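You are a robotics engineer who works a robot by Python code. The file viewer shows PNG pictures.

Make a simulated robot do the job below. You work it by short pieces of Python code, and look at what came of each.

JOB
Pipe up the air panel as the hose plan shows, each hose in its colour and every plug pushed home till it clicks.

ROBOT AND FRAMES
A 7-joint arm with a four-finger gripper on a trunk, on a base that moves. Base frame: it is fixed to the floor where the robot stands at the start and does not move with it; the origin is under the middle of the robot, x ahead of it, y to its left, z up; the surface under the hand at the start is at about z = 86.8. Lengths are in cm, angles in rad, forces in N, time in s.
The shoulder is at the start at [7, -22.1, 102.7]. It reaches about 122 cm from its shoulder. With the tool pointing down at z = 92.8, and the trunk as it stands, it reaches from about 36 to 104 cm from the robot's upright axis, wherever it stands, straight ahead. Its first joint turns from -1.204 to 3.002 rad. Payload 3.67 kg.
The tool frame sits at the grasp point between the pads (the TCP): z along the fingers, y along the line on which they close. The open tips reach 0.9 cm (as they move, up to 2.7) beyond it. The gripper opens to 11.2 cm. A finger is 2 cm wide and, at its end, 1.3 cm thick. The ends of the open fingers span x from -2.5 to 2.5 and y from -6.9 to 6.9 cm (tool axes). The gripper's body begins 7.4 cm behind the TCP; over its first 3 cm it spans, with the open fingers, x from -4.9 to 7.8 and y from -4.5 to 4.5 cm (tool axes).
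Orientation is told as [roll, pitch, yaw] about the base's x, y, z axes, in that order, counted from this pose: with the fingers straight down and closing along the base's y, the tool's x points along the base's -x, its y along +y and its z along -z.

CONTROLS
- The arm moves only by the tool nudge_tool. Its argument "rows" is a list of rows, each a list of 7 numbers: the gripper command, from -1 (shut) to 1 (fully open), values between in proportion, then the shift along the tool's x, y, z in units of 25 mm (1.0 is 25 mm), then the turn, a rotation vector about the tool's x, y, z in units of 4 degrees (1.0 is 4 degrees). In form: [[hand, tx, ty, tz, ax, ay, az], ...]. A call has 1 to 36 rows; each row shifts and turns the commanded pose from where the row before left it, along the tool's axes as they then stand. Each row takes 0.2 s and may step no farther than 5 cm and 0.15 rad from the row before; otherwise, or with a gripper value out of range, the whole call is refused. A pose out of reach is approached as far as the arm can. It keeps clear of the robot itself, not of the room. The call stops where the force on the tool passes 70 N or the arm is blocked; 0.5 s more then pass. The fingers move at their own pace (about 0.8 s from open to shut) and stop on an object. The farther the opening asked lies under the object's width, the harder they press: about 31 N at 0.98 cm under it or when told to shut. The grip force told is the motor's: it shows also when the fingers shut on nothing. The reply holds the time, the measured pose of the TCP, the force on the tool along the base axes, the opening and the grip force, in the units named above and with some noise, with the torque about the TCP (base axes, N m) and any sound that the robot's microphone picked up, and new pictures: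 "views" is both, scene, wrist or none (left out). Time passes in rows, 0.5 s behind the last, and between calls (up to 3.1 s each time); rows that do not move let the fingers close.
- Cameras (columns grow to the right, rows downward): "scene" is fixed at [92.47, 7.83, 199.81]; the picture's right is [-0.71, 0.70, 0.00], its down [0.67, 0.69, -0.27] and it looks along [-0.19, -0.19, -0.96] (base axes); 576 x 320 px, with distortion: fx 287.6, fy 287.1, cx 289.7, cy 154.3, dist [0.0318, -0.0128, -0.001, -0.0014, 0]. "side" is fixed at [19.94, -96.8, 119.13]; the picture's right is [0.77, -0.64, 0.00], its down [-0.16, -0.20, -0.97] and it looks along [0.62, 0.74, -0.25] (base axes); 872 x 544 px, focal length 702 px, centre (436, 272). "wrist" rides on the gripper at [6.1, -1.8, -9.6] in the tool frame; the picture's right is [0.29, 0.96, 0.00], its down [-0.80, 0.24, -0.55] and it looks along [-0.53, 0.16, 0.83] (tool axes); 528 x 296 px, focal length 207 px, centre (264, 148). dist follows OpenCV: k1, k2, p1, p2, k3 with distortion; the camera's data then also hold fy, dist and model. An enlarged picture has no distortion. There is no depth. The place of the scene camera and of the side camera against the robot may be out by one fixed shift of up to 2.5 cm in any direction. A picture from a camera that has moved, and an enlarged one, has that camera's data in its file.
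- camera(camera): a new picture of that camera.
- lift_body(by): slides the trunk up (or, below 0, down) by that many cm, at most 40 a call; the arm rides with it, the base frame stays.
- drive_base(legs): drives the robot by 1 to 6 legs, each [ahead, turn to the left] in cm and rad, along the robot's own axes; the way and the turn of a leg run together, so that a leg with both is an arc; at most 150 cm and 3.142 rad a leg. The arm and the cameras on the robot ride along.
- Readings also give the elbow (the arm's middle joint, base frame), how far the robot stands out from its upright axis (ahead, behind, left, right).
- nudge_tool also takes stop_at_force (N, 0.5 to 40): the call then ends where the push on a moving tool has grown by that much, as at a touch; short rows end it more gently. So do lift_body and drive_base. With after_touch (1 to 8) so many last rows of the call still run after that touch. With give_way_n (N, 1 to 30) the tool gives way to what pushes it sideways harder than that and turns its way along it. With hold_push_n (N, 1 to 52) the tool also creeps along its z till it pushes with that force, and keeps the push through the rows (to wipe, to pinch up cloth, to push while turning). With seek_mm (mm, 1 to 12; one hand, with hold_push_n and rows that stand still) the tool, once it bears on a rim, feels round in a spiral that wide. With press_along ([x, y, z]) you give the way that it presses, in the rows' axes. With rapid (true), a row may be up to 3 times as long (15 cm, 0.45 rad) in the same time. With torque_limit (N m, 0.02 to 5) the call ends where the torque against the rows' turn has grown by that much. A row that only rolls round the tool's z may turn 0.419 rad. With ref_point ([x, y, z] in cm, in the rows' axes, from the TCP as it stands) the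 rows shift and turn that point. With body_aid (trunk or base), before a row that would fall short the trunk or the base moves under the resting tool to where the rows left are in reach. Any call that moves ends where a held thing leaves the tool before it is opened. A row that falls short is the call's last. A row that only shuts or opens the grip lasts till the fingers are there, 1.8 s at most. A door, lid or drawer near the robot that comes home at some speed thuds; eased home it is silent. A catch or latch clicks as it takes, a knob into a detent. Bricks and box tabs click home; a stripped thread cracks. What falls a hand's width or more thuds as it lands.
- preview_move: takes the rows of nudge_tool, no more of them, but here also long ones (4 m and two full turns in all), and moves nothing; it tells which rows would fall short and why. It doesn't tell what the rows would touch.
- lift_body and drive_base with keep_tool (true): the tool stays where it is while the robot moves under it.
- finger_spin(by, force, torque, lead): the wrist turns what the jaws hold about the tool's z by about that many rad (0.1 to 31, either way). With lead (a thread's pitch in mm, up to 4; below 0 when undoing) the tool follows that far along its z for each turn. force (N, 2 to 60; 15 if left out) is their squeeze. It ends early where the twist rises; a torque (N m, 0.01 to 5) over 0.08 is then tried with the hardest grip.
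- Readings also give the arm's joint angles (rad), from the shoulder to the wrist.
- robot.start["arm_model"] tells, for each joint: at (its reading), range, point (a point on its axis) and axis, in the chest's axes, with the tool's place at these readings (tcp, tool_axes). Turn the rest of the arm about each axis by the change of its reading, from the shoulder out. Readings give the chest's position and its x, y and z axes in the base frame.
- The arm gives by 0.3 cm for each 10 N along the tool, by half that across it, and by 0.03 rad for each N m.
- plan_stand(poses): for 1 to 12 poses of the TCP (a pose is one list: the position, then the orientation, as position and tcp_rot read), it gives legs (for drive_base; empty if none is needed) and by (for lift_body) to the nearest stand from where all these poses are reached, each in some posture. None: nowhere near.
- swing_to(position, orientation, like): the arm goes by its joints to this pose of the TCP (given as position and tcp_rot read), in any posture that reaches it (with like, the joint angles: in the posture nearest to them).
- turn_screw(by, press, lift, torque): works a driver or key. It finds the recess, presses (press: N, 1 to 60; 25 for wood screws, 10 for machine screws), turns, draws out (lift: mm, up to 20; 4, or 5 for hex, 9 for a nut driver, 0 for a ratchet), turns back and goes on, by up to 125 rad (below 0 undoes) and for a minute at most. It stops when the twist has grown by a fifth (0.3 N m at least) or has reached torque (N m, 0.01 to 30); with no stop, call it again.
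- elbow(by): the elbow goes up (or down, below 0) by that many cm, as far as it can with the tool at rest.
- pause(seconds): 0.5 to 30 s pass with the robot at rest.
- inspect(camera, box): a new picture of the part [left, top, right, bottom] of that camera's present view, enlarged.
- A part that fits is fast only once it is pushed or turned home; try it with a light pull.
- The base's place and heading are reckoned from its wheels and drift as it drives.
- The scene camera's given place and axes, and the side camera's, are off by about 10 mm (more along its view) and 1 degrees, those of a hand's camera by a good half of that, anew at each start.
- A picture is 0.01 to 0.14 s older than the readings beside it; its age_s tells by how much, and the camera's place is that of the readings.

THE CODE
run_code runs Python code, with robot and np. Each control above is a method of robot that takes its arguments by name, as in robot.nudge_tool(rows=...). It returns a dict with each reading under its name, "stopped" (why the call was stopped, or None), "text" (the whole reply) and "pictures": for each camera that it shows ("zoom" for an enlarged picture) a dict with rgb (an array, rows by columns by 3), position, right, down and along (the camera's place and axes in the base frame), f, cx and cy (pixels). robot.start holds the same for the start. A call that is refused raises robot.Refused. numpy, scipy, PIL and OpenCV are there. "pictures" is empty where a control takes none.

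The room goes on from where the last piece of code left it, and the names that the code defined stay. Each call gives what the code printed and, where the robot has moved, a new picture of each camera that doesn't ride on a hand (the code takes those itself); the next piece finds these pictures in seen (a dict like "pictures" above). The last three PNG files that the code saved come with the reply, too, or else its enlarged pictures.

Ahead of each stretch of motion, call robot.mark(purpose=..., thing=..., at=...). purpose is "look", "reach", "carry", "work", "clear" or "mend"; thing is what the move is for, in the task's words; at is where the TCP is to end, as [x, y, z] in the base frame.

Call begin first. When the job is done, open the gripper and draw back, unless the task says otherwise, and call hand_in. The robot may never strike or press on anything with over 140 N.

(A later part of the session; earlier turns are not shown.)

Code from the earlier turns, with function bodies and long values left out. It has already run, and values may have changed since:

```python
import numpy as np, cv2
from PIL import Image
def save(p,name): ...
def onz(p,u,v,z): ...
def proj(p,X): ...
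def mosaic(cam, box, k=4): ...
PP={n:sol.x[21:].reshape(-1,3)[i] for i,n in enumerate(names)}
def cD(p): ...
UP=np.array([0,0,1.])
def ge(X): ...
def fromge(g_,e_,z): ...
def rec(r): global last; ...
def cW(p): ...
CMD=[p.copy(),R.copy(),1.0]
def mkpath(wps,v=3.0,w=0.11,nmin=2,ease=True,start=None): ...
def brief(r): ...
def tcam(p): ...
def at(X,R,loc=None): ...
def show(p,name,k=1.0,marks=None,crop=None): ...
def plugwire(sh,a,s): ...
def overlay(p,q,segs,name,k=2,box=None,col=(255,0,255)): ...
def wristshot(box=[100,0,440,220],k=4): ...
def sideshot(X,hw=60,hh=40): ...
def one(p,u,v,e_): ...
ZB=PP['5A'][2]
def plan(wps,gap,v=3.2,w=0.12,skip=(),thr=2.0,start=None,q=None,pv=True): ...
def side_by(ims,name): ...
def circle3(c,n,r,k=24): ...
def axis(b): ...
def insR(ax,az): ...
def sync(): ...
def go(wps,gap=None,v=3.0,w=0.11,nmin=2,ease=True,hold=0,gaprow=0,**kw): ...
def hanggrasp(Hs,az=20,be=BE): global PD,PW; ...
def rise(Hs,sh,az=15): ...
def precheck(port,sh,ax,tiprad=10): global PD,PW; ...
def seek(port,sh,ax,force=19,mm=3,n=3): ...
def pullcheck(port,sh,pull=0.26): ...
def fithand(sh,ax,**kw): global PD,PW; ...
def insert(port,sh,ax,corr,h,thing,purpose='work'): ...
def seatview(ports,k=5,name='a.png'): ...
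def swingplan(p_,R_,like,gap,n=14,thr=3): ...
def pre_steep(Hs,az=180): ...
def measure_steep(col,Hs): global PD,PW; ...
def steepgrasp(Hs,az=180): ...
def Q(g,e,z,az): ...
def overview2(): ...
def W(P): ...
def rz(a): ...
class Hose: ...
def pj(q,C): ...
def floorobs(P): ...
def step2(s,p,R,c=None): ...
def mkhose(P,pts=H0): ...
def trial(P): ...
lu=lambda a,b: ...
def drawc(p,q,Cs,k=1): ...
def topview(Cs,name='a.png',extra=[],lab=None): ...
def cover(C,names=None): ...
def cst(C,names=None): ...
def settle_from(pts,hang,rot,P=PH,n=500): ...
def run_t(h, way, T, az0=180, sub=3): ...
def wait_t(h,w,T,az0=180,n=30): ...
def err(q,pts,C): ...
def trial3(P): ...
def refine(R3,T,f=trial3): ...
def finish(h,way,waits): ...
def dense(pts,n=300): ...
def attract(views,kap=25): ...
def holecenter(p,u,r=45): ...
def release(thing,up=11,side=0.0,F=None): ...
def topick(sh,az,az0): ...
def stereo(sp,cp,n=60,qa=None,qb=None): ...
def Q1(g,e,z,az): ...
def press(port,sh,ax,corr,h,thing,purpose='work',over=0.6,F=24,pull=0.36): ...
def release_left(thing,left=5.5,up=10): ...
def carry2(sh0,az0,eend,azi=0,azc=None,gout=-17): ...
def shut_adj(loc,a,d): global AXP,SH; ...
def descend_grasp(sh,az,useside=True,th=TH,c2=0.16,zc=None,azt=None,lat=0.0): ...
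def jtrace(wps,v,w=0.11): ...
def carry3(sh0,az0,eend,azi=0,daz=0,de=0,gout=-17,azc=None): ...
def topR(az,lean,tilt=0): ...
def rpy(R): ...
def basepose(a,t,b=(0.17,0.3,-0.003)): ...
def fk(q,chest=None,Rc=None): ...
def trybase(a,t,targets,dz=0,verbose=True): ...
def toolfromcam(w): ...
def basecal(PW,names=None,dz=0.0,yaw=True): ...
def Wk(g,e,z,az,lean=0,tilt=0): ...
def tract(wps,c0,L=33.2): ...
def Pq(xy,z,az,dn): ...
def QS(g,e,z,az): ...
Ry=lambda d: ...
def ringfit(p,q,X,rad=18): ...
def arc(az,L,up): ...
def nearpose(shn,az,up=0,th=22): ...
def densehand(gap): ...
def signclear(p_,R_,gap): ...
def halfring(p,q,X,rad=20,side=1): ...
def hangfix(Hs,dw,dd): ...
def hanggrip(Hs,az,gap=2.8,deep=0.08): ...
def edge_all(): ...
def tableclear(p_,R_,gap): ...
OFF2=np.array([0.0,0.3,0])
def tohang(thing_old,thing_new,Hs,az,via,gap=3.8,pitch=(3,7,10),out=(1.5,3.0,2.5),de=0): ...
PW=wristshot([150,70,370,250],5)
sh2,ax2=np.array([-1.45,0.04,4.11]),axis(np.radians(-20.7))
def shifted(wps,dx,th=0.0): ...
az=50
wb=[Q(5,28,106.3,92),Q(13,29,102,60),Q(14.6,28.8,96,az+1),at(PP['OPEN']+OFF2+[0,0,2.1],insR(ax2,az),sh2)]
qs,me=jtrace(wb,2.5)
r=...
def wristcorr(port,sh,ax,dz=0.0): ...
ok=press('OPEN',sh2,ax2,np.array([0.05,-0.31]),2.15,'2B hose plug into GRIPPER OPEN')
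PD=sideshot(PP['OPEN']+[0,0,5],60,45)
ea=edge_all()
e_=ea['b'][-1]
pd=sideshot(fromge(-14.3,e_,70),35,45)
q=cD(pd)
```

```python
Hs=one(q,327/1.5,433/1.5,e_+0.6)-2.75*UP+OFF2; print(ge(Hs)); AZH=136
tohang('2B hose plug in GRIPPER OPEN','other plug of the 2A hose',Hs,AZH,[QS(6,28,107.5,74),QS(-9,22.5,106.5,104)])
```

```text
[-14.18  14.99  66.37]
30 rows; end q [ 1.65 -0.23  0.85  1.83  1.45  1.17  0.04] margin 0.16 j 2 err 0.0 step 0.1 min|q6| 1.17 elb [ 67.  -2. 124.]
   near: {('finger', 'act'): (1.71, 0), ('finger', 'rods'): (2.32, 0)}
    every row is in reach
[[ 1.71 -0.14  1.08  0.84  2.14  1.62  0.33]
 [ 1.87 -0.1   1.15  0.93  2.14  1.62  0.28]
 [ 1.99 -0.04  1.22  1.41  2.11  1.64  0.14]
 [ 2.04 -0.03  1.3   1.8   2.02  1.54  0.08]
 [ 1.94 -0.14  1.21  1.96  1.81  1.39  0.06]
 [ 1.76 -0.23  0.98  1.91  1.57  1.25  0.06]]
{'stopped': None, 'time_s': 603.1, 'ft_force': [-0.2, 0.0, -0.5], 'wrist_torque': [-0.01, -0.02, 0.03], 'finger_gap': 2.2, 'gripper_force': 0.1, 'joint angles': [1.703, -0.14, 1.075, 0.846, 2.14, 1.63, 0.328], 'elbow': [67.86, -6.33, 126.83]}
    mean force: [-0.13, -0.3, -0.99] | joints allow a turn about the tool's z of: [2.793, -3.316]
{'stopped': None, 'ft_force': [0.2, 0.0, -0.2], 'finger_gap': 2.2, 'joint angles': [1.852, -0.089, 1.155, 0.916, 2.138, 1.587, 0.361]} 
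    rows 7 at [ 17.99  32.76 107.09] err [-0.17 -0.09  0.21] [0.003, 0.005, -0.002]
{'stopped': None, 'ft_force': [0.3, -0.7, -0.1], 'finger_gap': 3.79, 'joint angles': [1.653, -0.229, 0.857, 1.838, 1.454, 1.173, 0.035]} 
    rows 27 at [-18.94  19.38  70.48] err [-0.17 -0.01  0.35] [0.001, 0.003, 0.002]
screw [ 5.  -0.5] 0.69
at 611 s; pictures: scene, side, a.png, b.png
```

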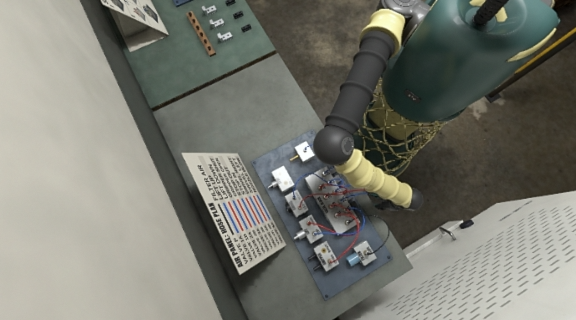

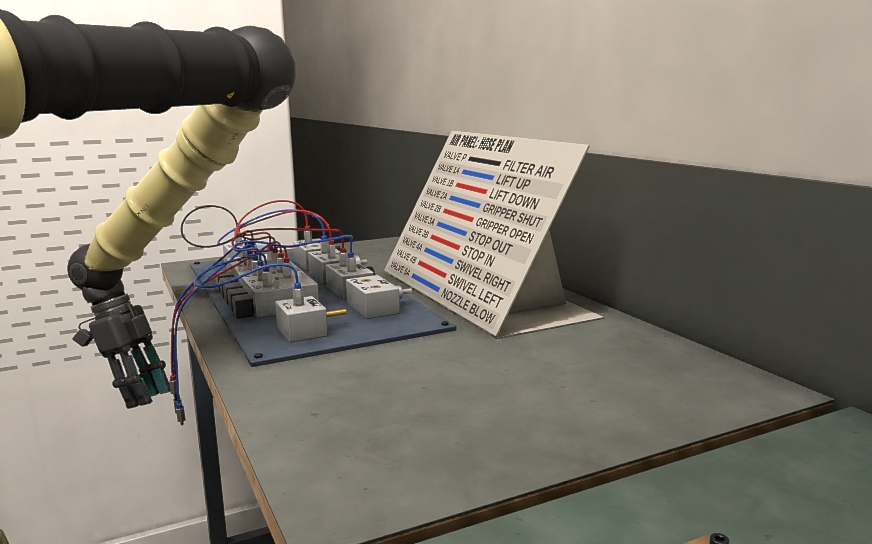

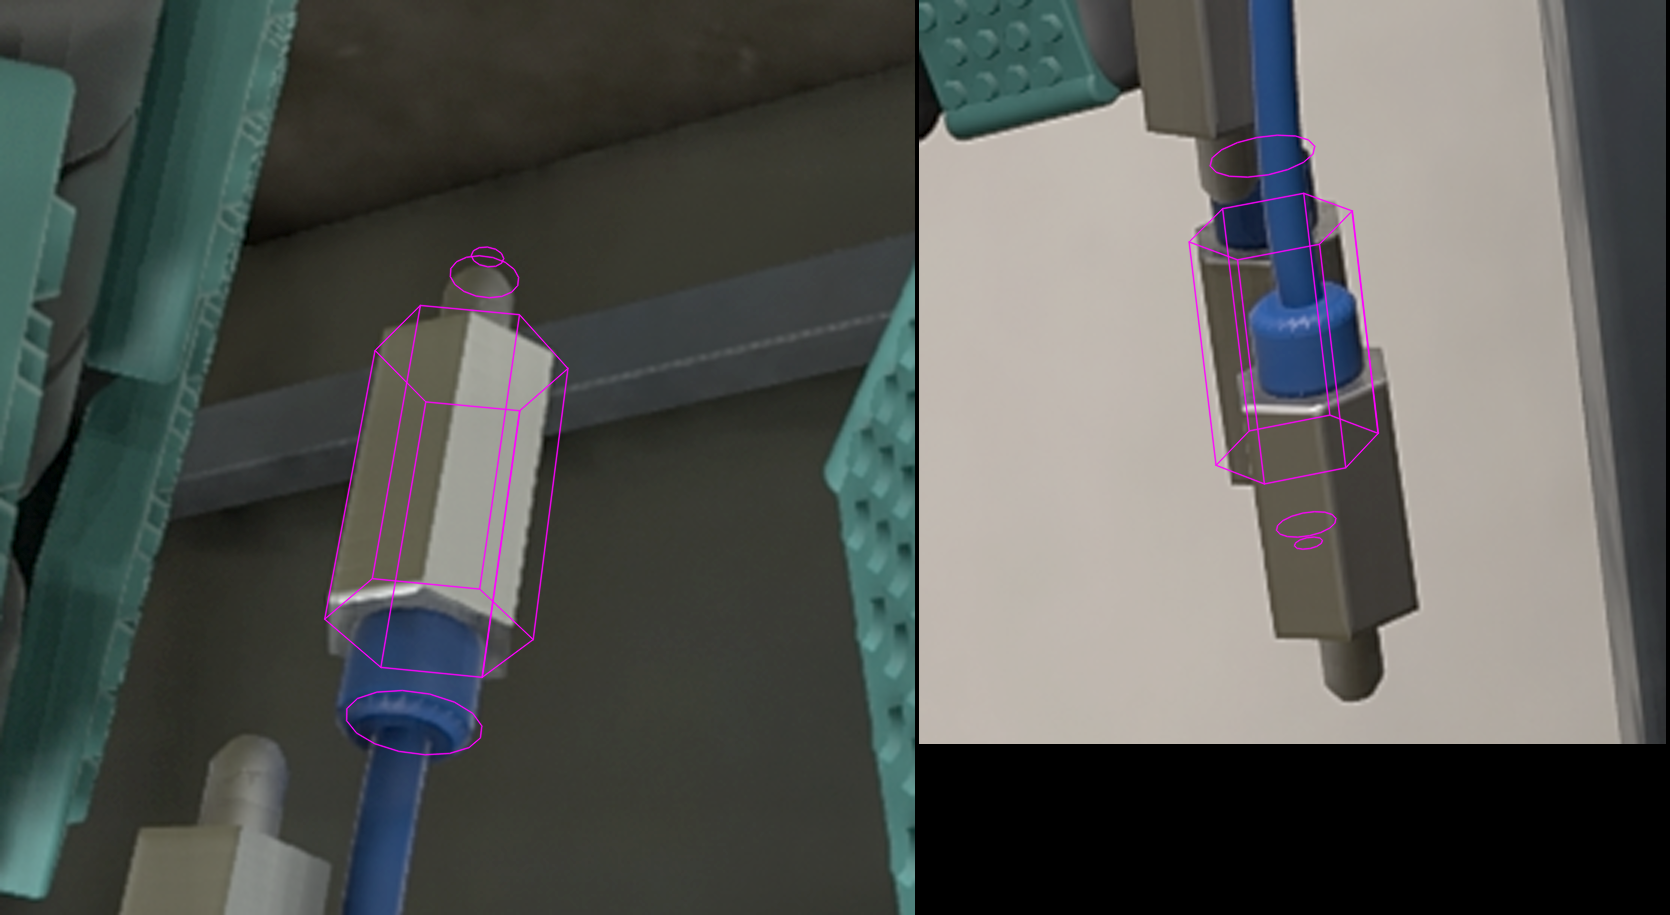

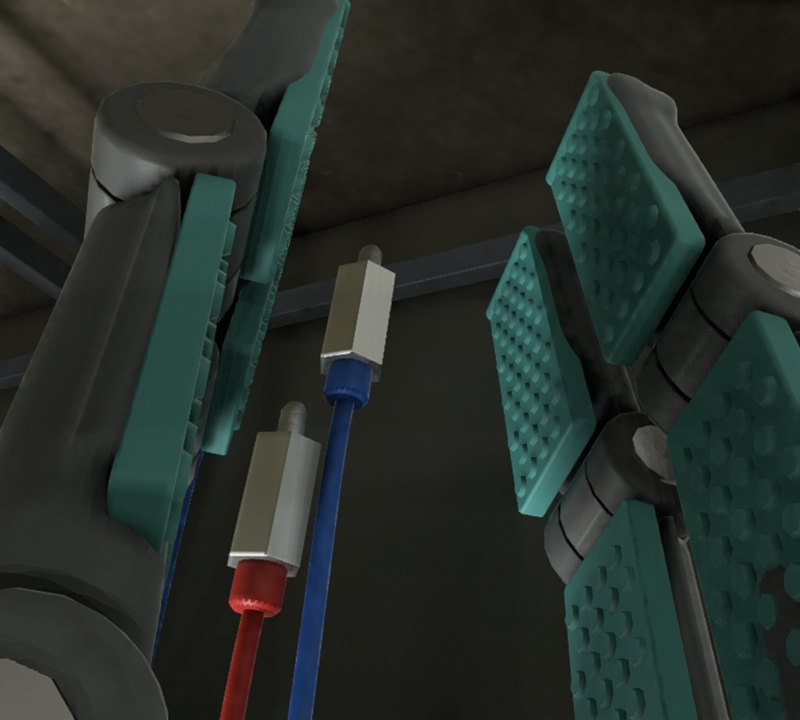

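```python
Hs=hangfix(Hs,(-9,3),(0,3))
r=hanggrip(Hs,AZH,gap=2.6,deep=0.08)
sh2,ax2=np.array([-1.5,0.02,4.05]),axis(np.radians(-19))
PW=wristshot([150,70,370,250],5); overlay(PW,tcam(PW),plugwire(sh2,ax2,np.array([1.,0,0])),'b.png',1,box=[0,0,PW['rgb'].shape[1],PW['rgb'].shape[0]])
if 1.25<r['finger_gap']<1.58:
    wa=[Q(-15.7,16.5,69,138),Q(-17.2,17.5,80,141),Q(-17.2,18.3,92,142),Q(-15.8,19,98.5,141)]
    print(min(min(tableclear(p_,R_,1.3).values()) for p_,R_ in mkpath(wa,2.6,0.11)))
    robot.mark(purpose='carry',thing='2A hose to GRIPPER SHUT',at=at(PP['SHUT']+[0,0,2],insR(ax2,30),sh2)[0].tolist())
    r=go(wa,v=2.6)
    sh2,ax2=fithand(sh2,ax2)
    a_=mosaic('side',[100,130,400,440],4); b_=mosaic('scene',[270,150,420,290],6); side_by([a_['rgb'],b_['rgb']],'a.png')
```

```text
shoulder [-14.19  14.92  66.38] [0.01 0.01]
{'stopped': None, 'ft_force': [0.4, 0.4, 0.2], 'finger_gap': 2.6, 'joint angles': [1.66, -0.178, 0.822, 1.861, 1.422, 1.143, 0.016]} 
    rows 5 at [-16.11  16.82  69.79] err [0.04 0.01 0.06] [0.001, 0.002, 0.001]
{'stopped': None, 'time_s': 612.5, 'ft_force': [0.6, -0.2, 0.1], 'wrist_torque': [-0.03, 0.0, 0.02], 'finger_gap': 1.32, 'gripper_force': 30.6, 'joint angles': [1.658, -0.176, 0.822, 1.861, 1.424, 1.145, 0.023], 'elbow': [67.71, -5.05, 123.85]}
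    mean force: [0.26, 0.23, -0.08] | joints allow a turn about the tool's z of: [3.316, -2.967]
2.32
{'stopped': None, 'ft_force': [1.2, -0.5, -0.1], 'finger_gap': 1.32, 'joint angles': [2.051, -0.049, 1.239, 2.009, 1.815, 1.4, -0.216]} 
    rows 15 at [-17.9   20.59 101.84] err [ 0.01 -0.13 -0.  ] [0.0, -0.007, 0.006]
in hand [-1.59  0.03  4.07] angle -21.4 screw [ 6. -2.] [0.68 1.   0.68] cost 1.75
at 616 s; pictures: scene, side, b.png, c.png
```

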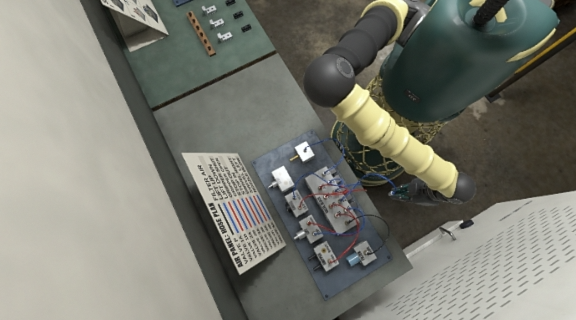

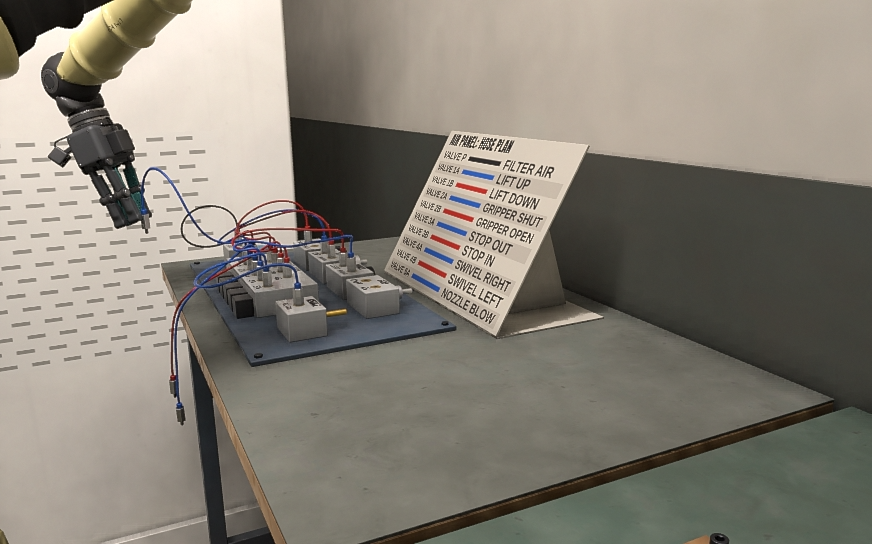

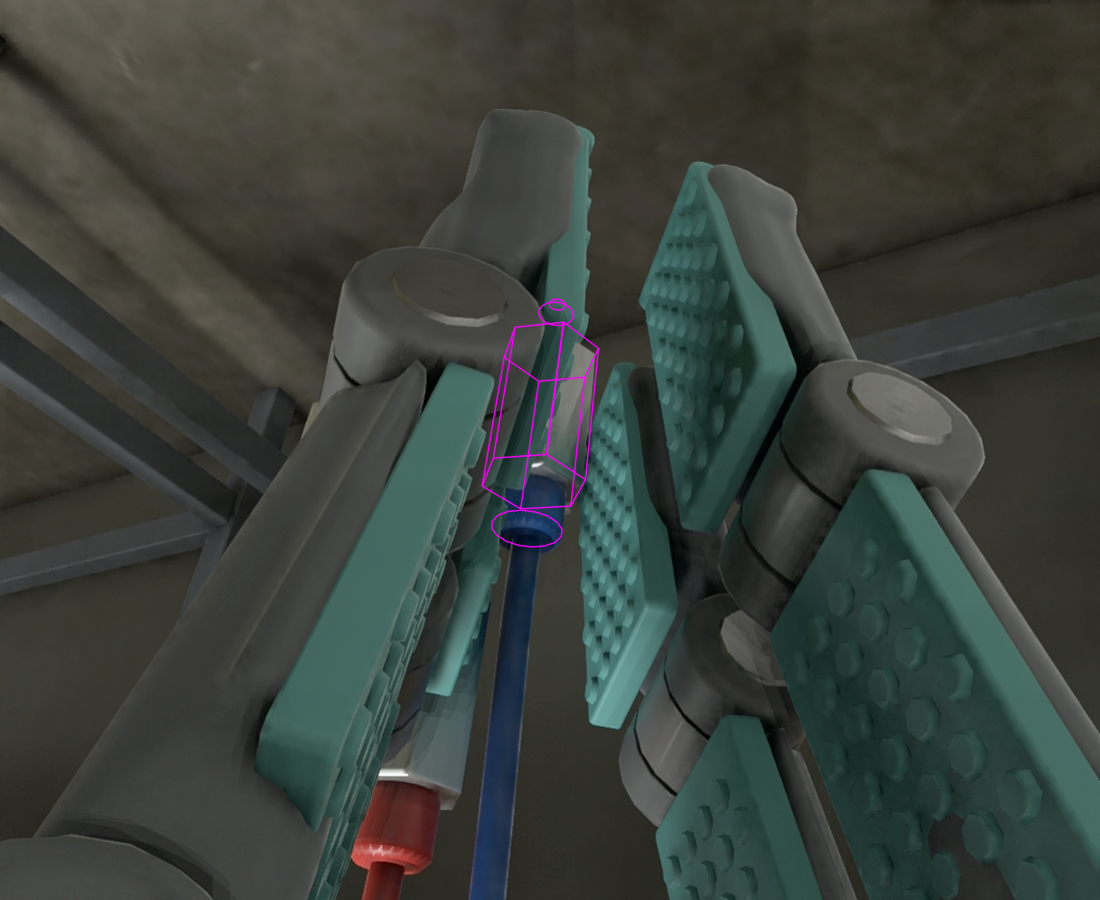

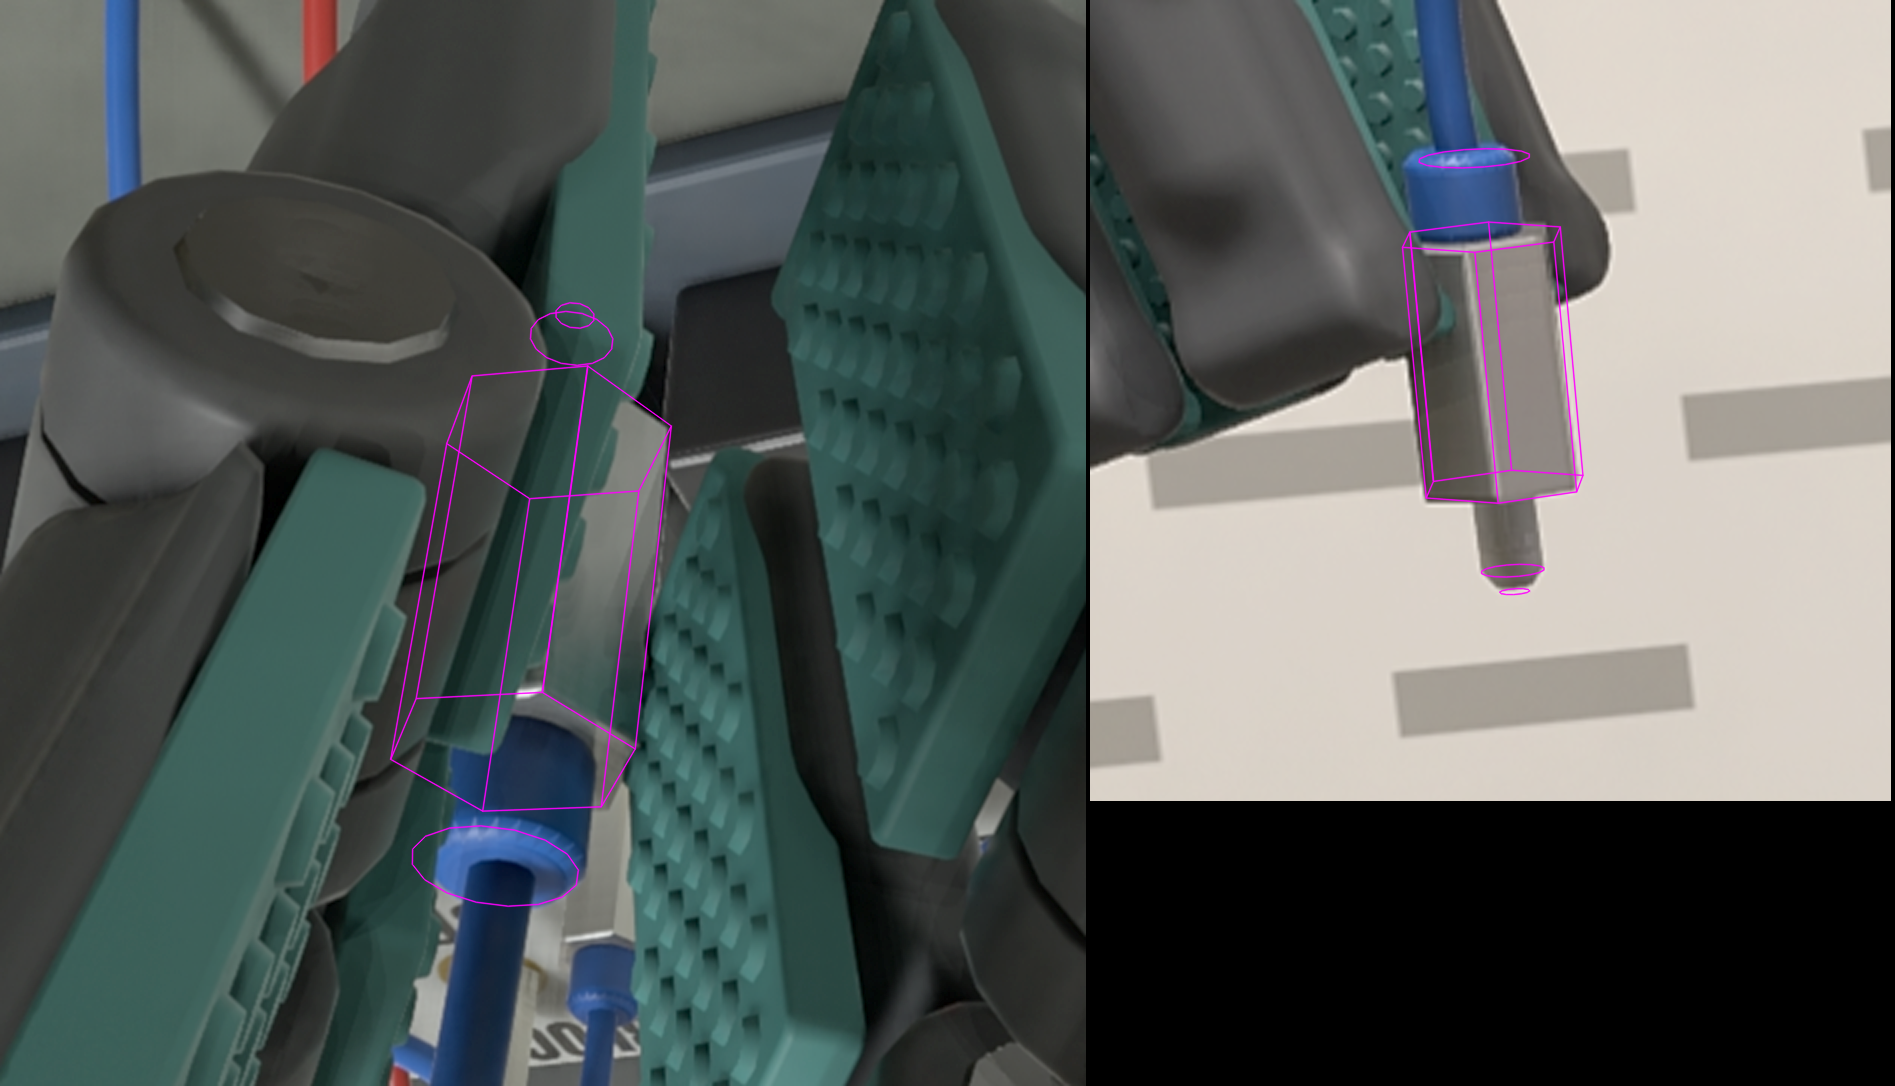

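```python
save(a_,'a.png'); save(b_,'b.png')
```

```text
at 616 s; pictures: a.png, b.png
```

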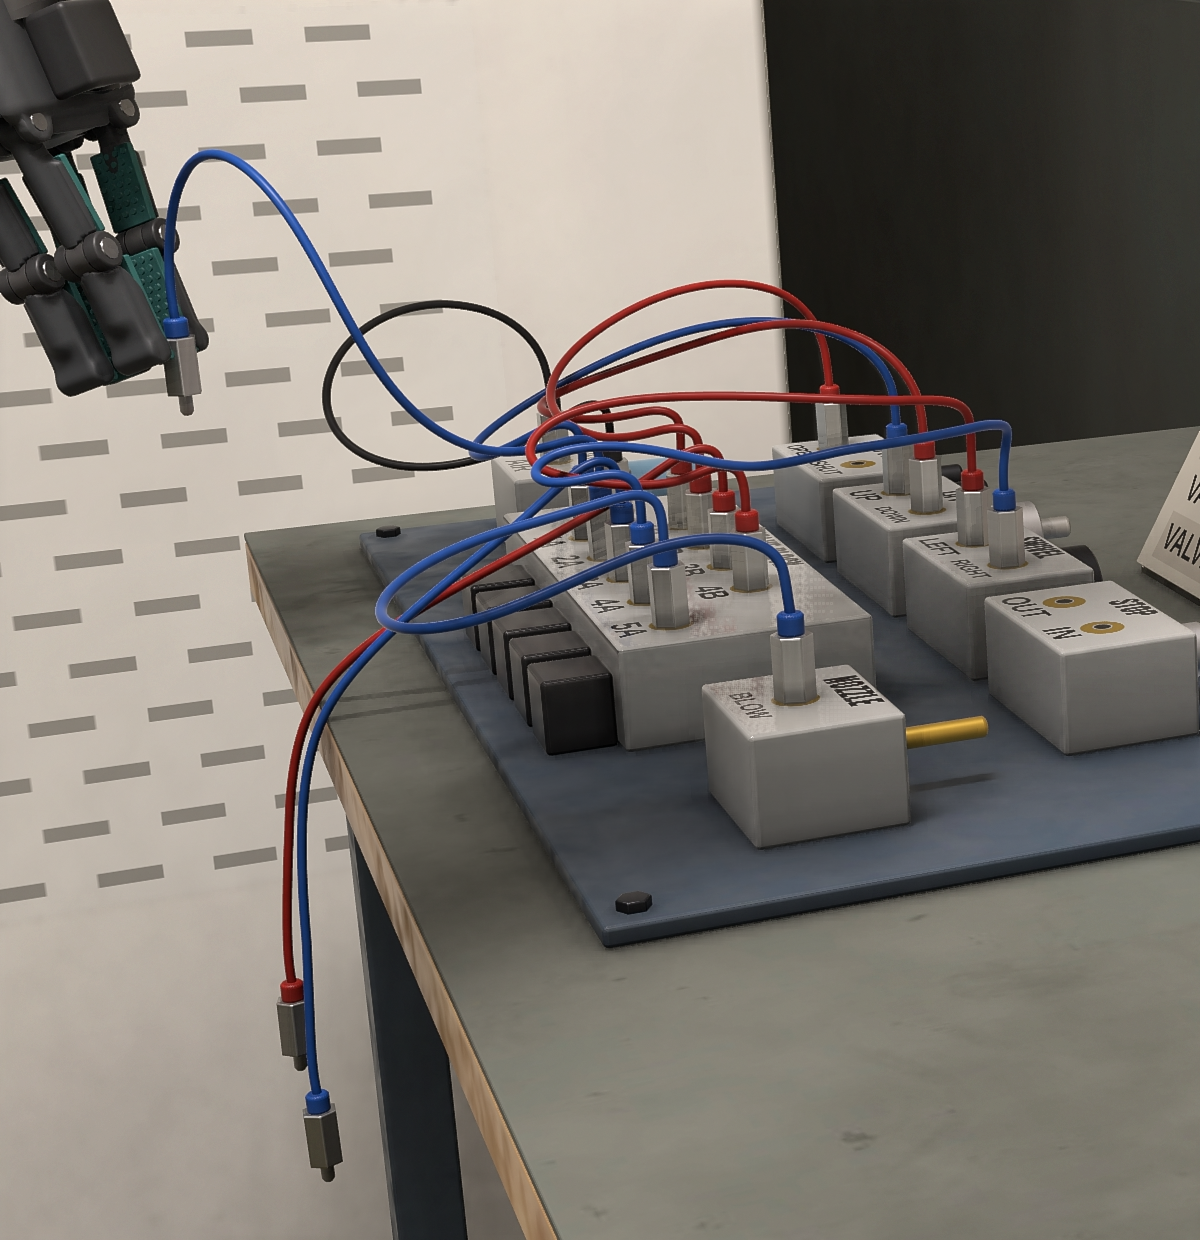

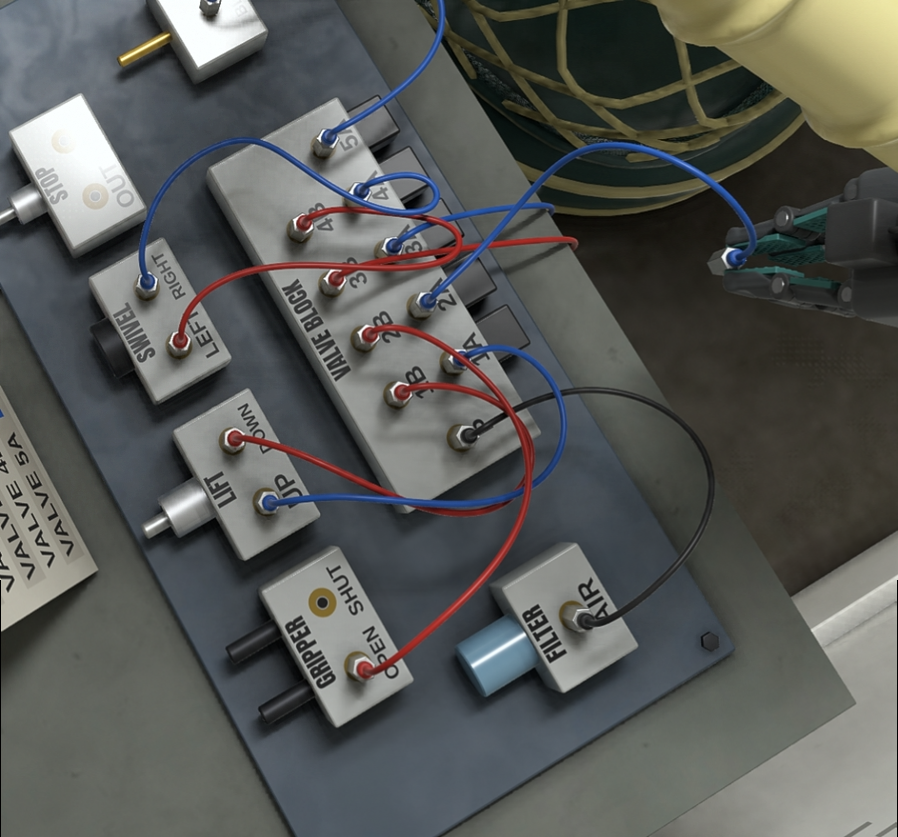

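```python
sh2,ax2=np.array([-1.57,0.04,4.07]),axis(np.radians(-19.6)); sync(); az=22
wb=[Q(-11.5,20.5,103.5,130),Q(-3.5,23,107,102),Q(6,24.5,107.3,66),Q(13.8,24.2,103.5,32),Q(14.8,24.3,96.5,az+1),at(PP['SHUT']+OFF2+[0,0,2.0],insR(ax2,az),sh2)]
pe,q1=plan(wb,1.3,v=2.6,thr=3); qs,me=jtrace(wb,2.6); print(qs[::4])
if me<0.2:
    robot.mark(purpose='carry',thing='2A hose to GRIPPER SHUT',at=wb[-1][0].tolist())
    r=go(wb,v=2.5)
    corr,hh,cw=precheck('SHUT',sh2,ax2); Image.open('a.png').save('c.png')
    cw=wristcorr('SHUT',sh2,ax2)
```

```text
24 rows; end q [1.82 0.01 0.97 1.06 2.36 1.45 0.76] margin 0.36 j 2 err 0.0 step 0.07 min|q6| 1.41 elb [ 69. -14. 133.]
   near: {('finger', 'plugOPEN'): (0.81, 23), ('finger', 'act'): (1.99, 23)}
    every row is in reach
[[ 2.06 -0.04  1.24  2.    1.83  1.41 -0.21]
 [ 2.08 -0.02  1.25  1.81  1.98  1.51 -0.15]
 [ 2.07 -0.02  1.19  1.56  2.11  1.58  0.01]
 [ 2.03 -0.02  1.13  1.34  2.21  1.62  0.21]
 [ 1.97 -0.01  1.07  1.15  2.31  1.63  0.44]
 [ 1.9   0.02  1.01  1.07  2.37  1.55  0.68]
 [ 1.82  0.01  0.97  1.06  2.36  1.45  0.76]]
{'stopped': None, 'ft_force': [0.5, 0.4, -0.3], 'finger_gap': 1.32, 'joint angles': [1.803, 0.01, 0.979, 1.058, 2.349, 1.447, 0.766]} 
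    rows 25 at [17.34 25.75 96.25] err [ 0.11 -0.06 -0.1 ] [0.001, 0.006, -0.007]
ports seen {}
wrist: tip-port [0.08 0.26] tilt [-0.35  0.04] screw [-1.   2.5] 0.69
side: lateral -0.22 (wrist says -0.06 ) n [ 0.87 -0.49] shoulder height 1.87 (arm says 1.83 ) score 0.72
correction [ 0.01 -0.31]
ring [-3. -4.] 0.93 port offset [0.08 0.1 ] corr [ 0.   -0.16]
at 621 s; pictures: scene, side, b.png, c.png, a.png
```

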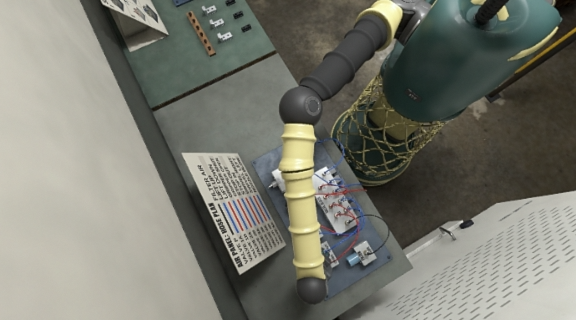

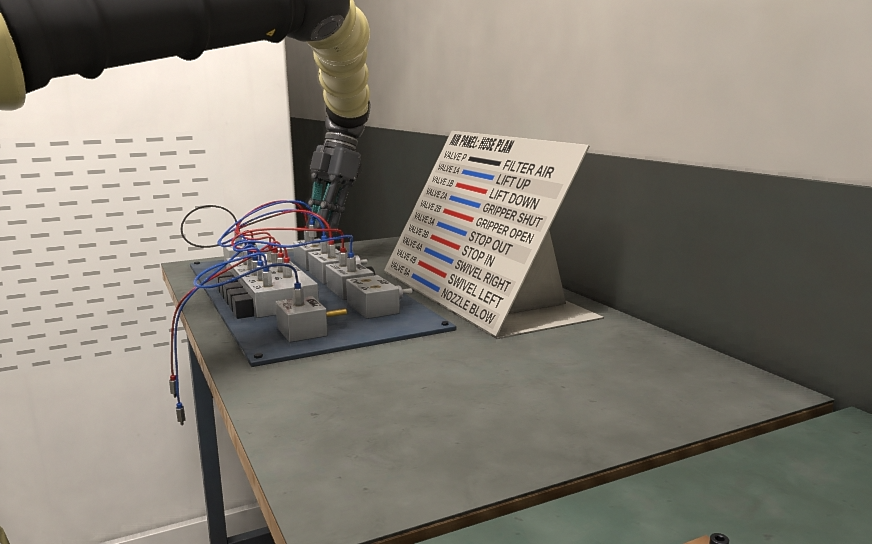

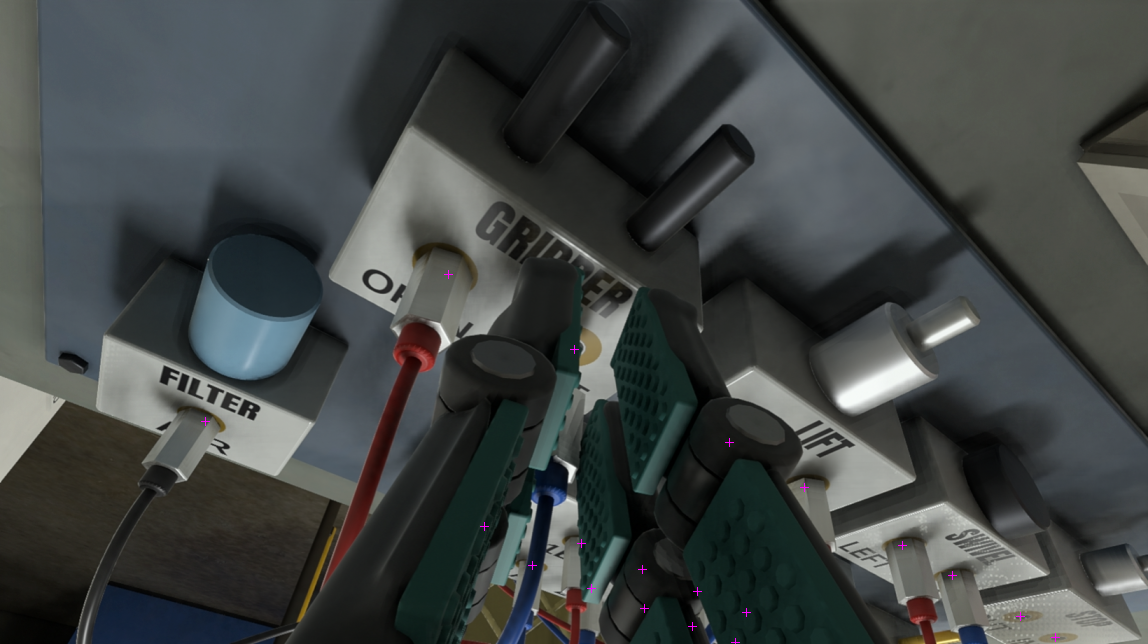

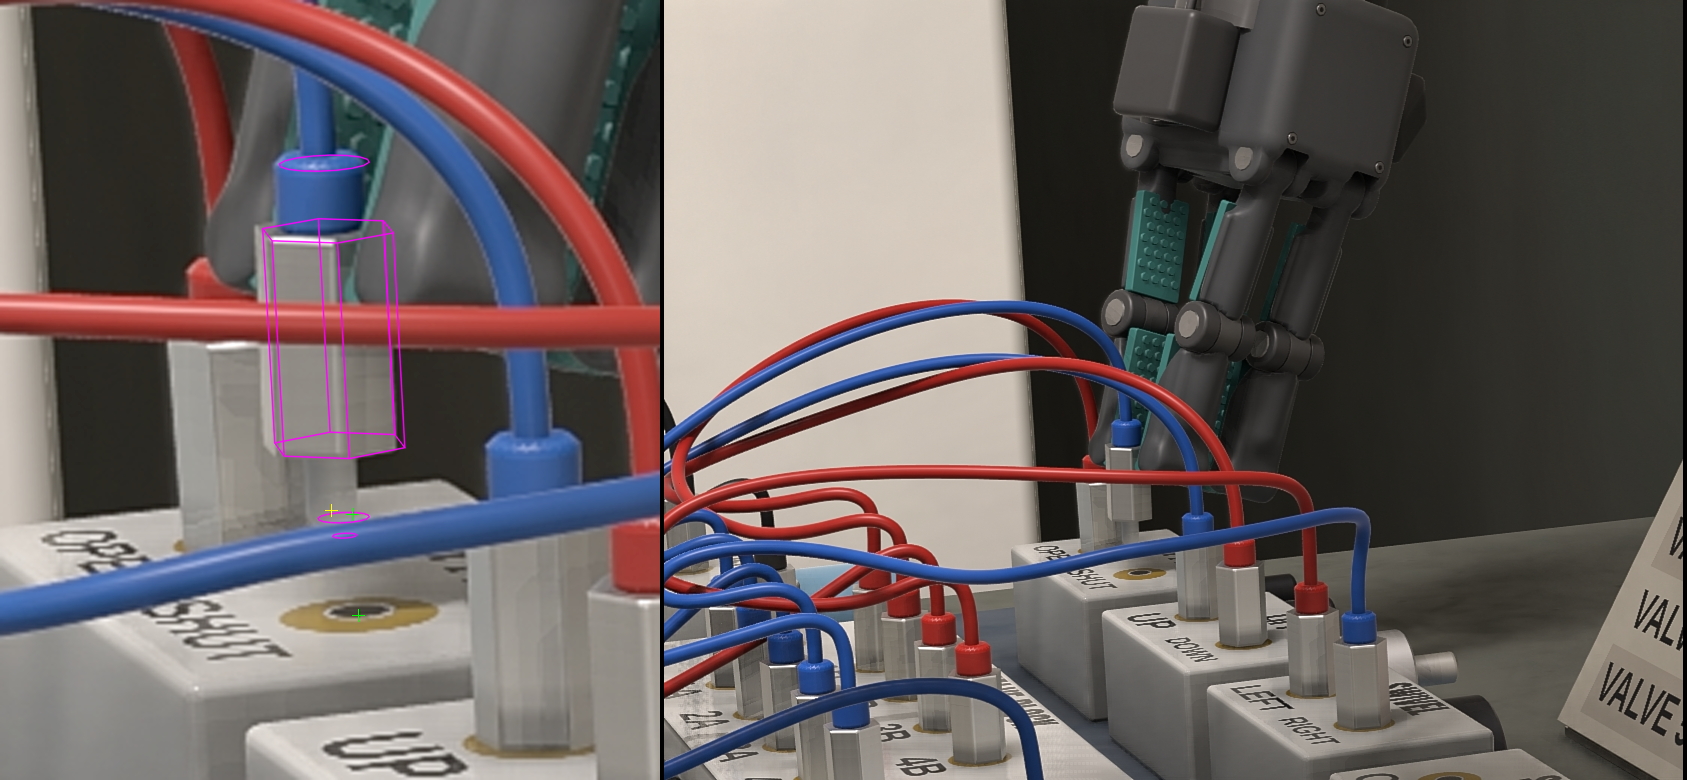

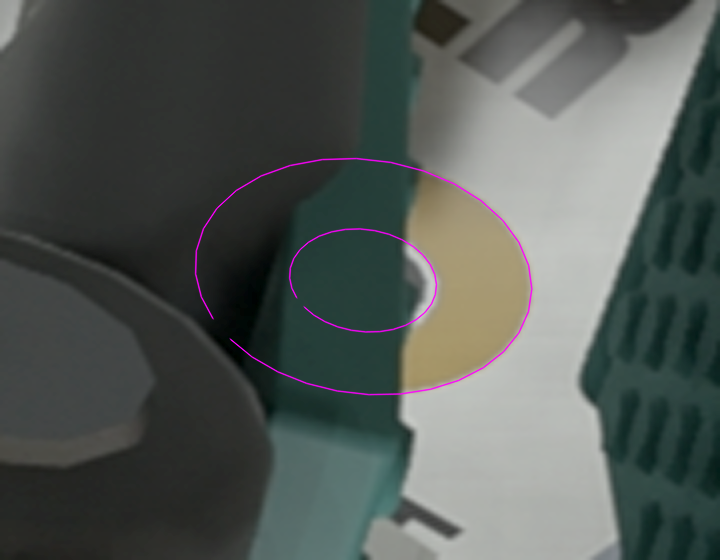

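```python
ok=press('SHUT',sh2,ax2,np.array([0.14,-0.14]),1.85,'2A hose plug into GRIPPER SHUT'); print(ok)
PD=sideshot(PP['SHUT']+[0,0,5],60,45); save(PD,'b.png')
ea=edge_all(); print(ea); e_=ea['r'][-1]
pd=sideshot(fromge(-14.3,e_,70),35,45); q=cD(pd); show(pd,'a.png',1.5,[(proj(q,fromge(-14.3,e_,z_)),) for z_ in(66,68,70,72,74)])
pz=mosaic('side',[190,215,320,310],6); Image.fromarray(cv2.resize(pz['rgb'],None,fx=2,fy=2,interpolation=cv2.INTER_CUBIC)).save('c.png')
```

```text
{'stopped': None, 'ft_force': [1.3, 2.9, 12.1], 'finger_gap': 1.32} heard: snap shoulder [0.16 0.11 0.01] tilt [-0.8  0.1]
{'stopped': None, 'ft_force': [0.8, 2.0, -4.6], 'finger_gap': 1.32, 'joint angles': [1.785, 0.012, 0.972, 1.059, 2.335, 1.424, 0.764]} 
    rows 4 at [17.35 25.62 94.46] err [-0.06 -0.06 -0.21] [0.002, -0.001, -0.007]
pull [1.27, 3.31, -4.82] rose by 0.13 
True
{'b': [10.1], 'r': [12.75]}
at 625 s; pictures: scene, side, b.png, a.png, c.png
```

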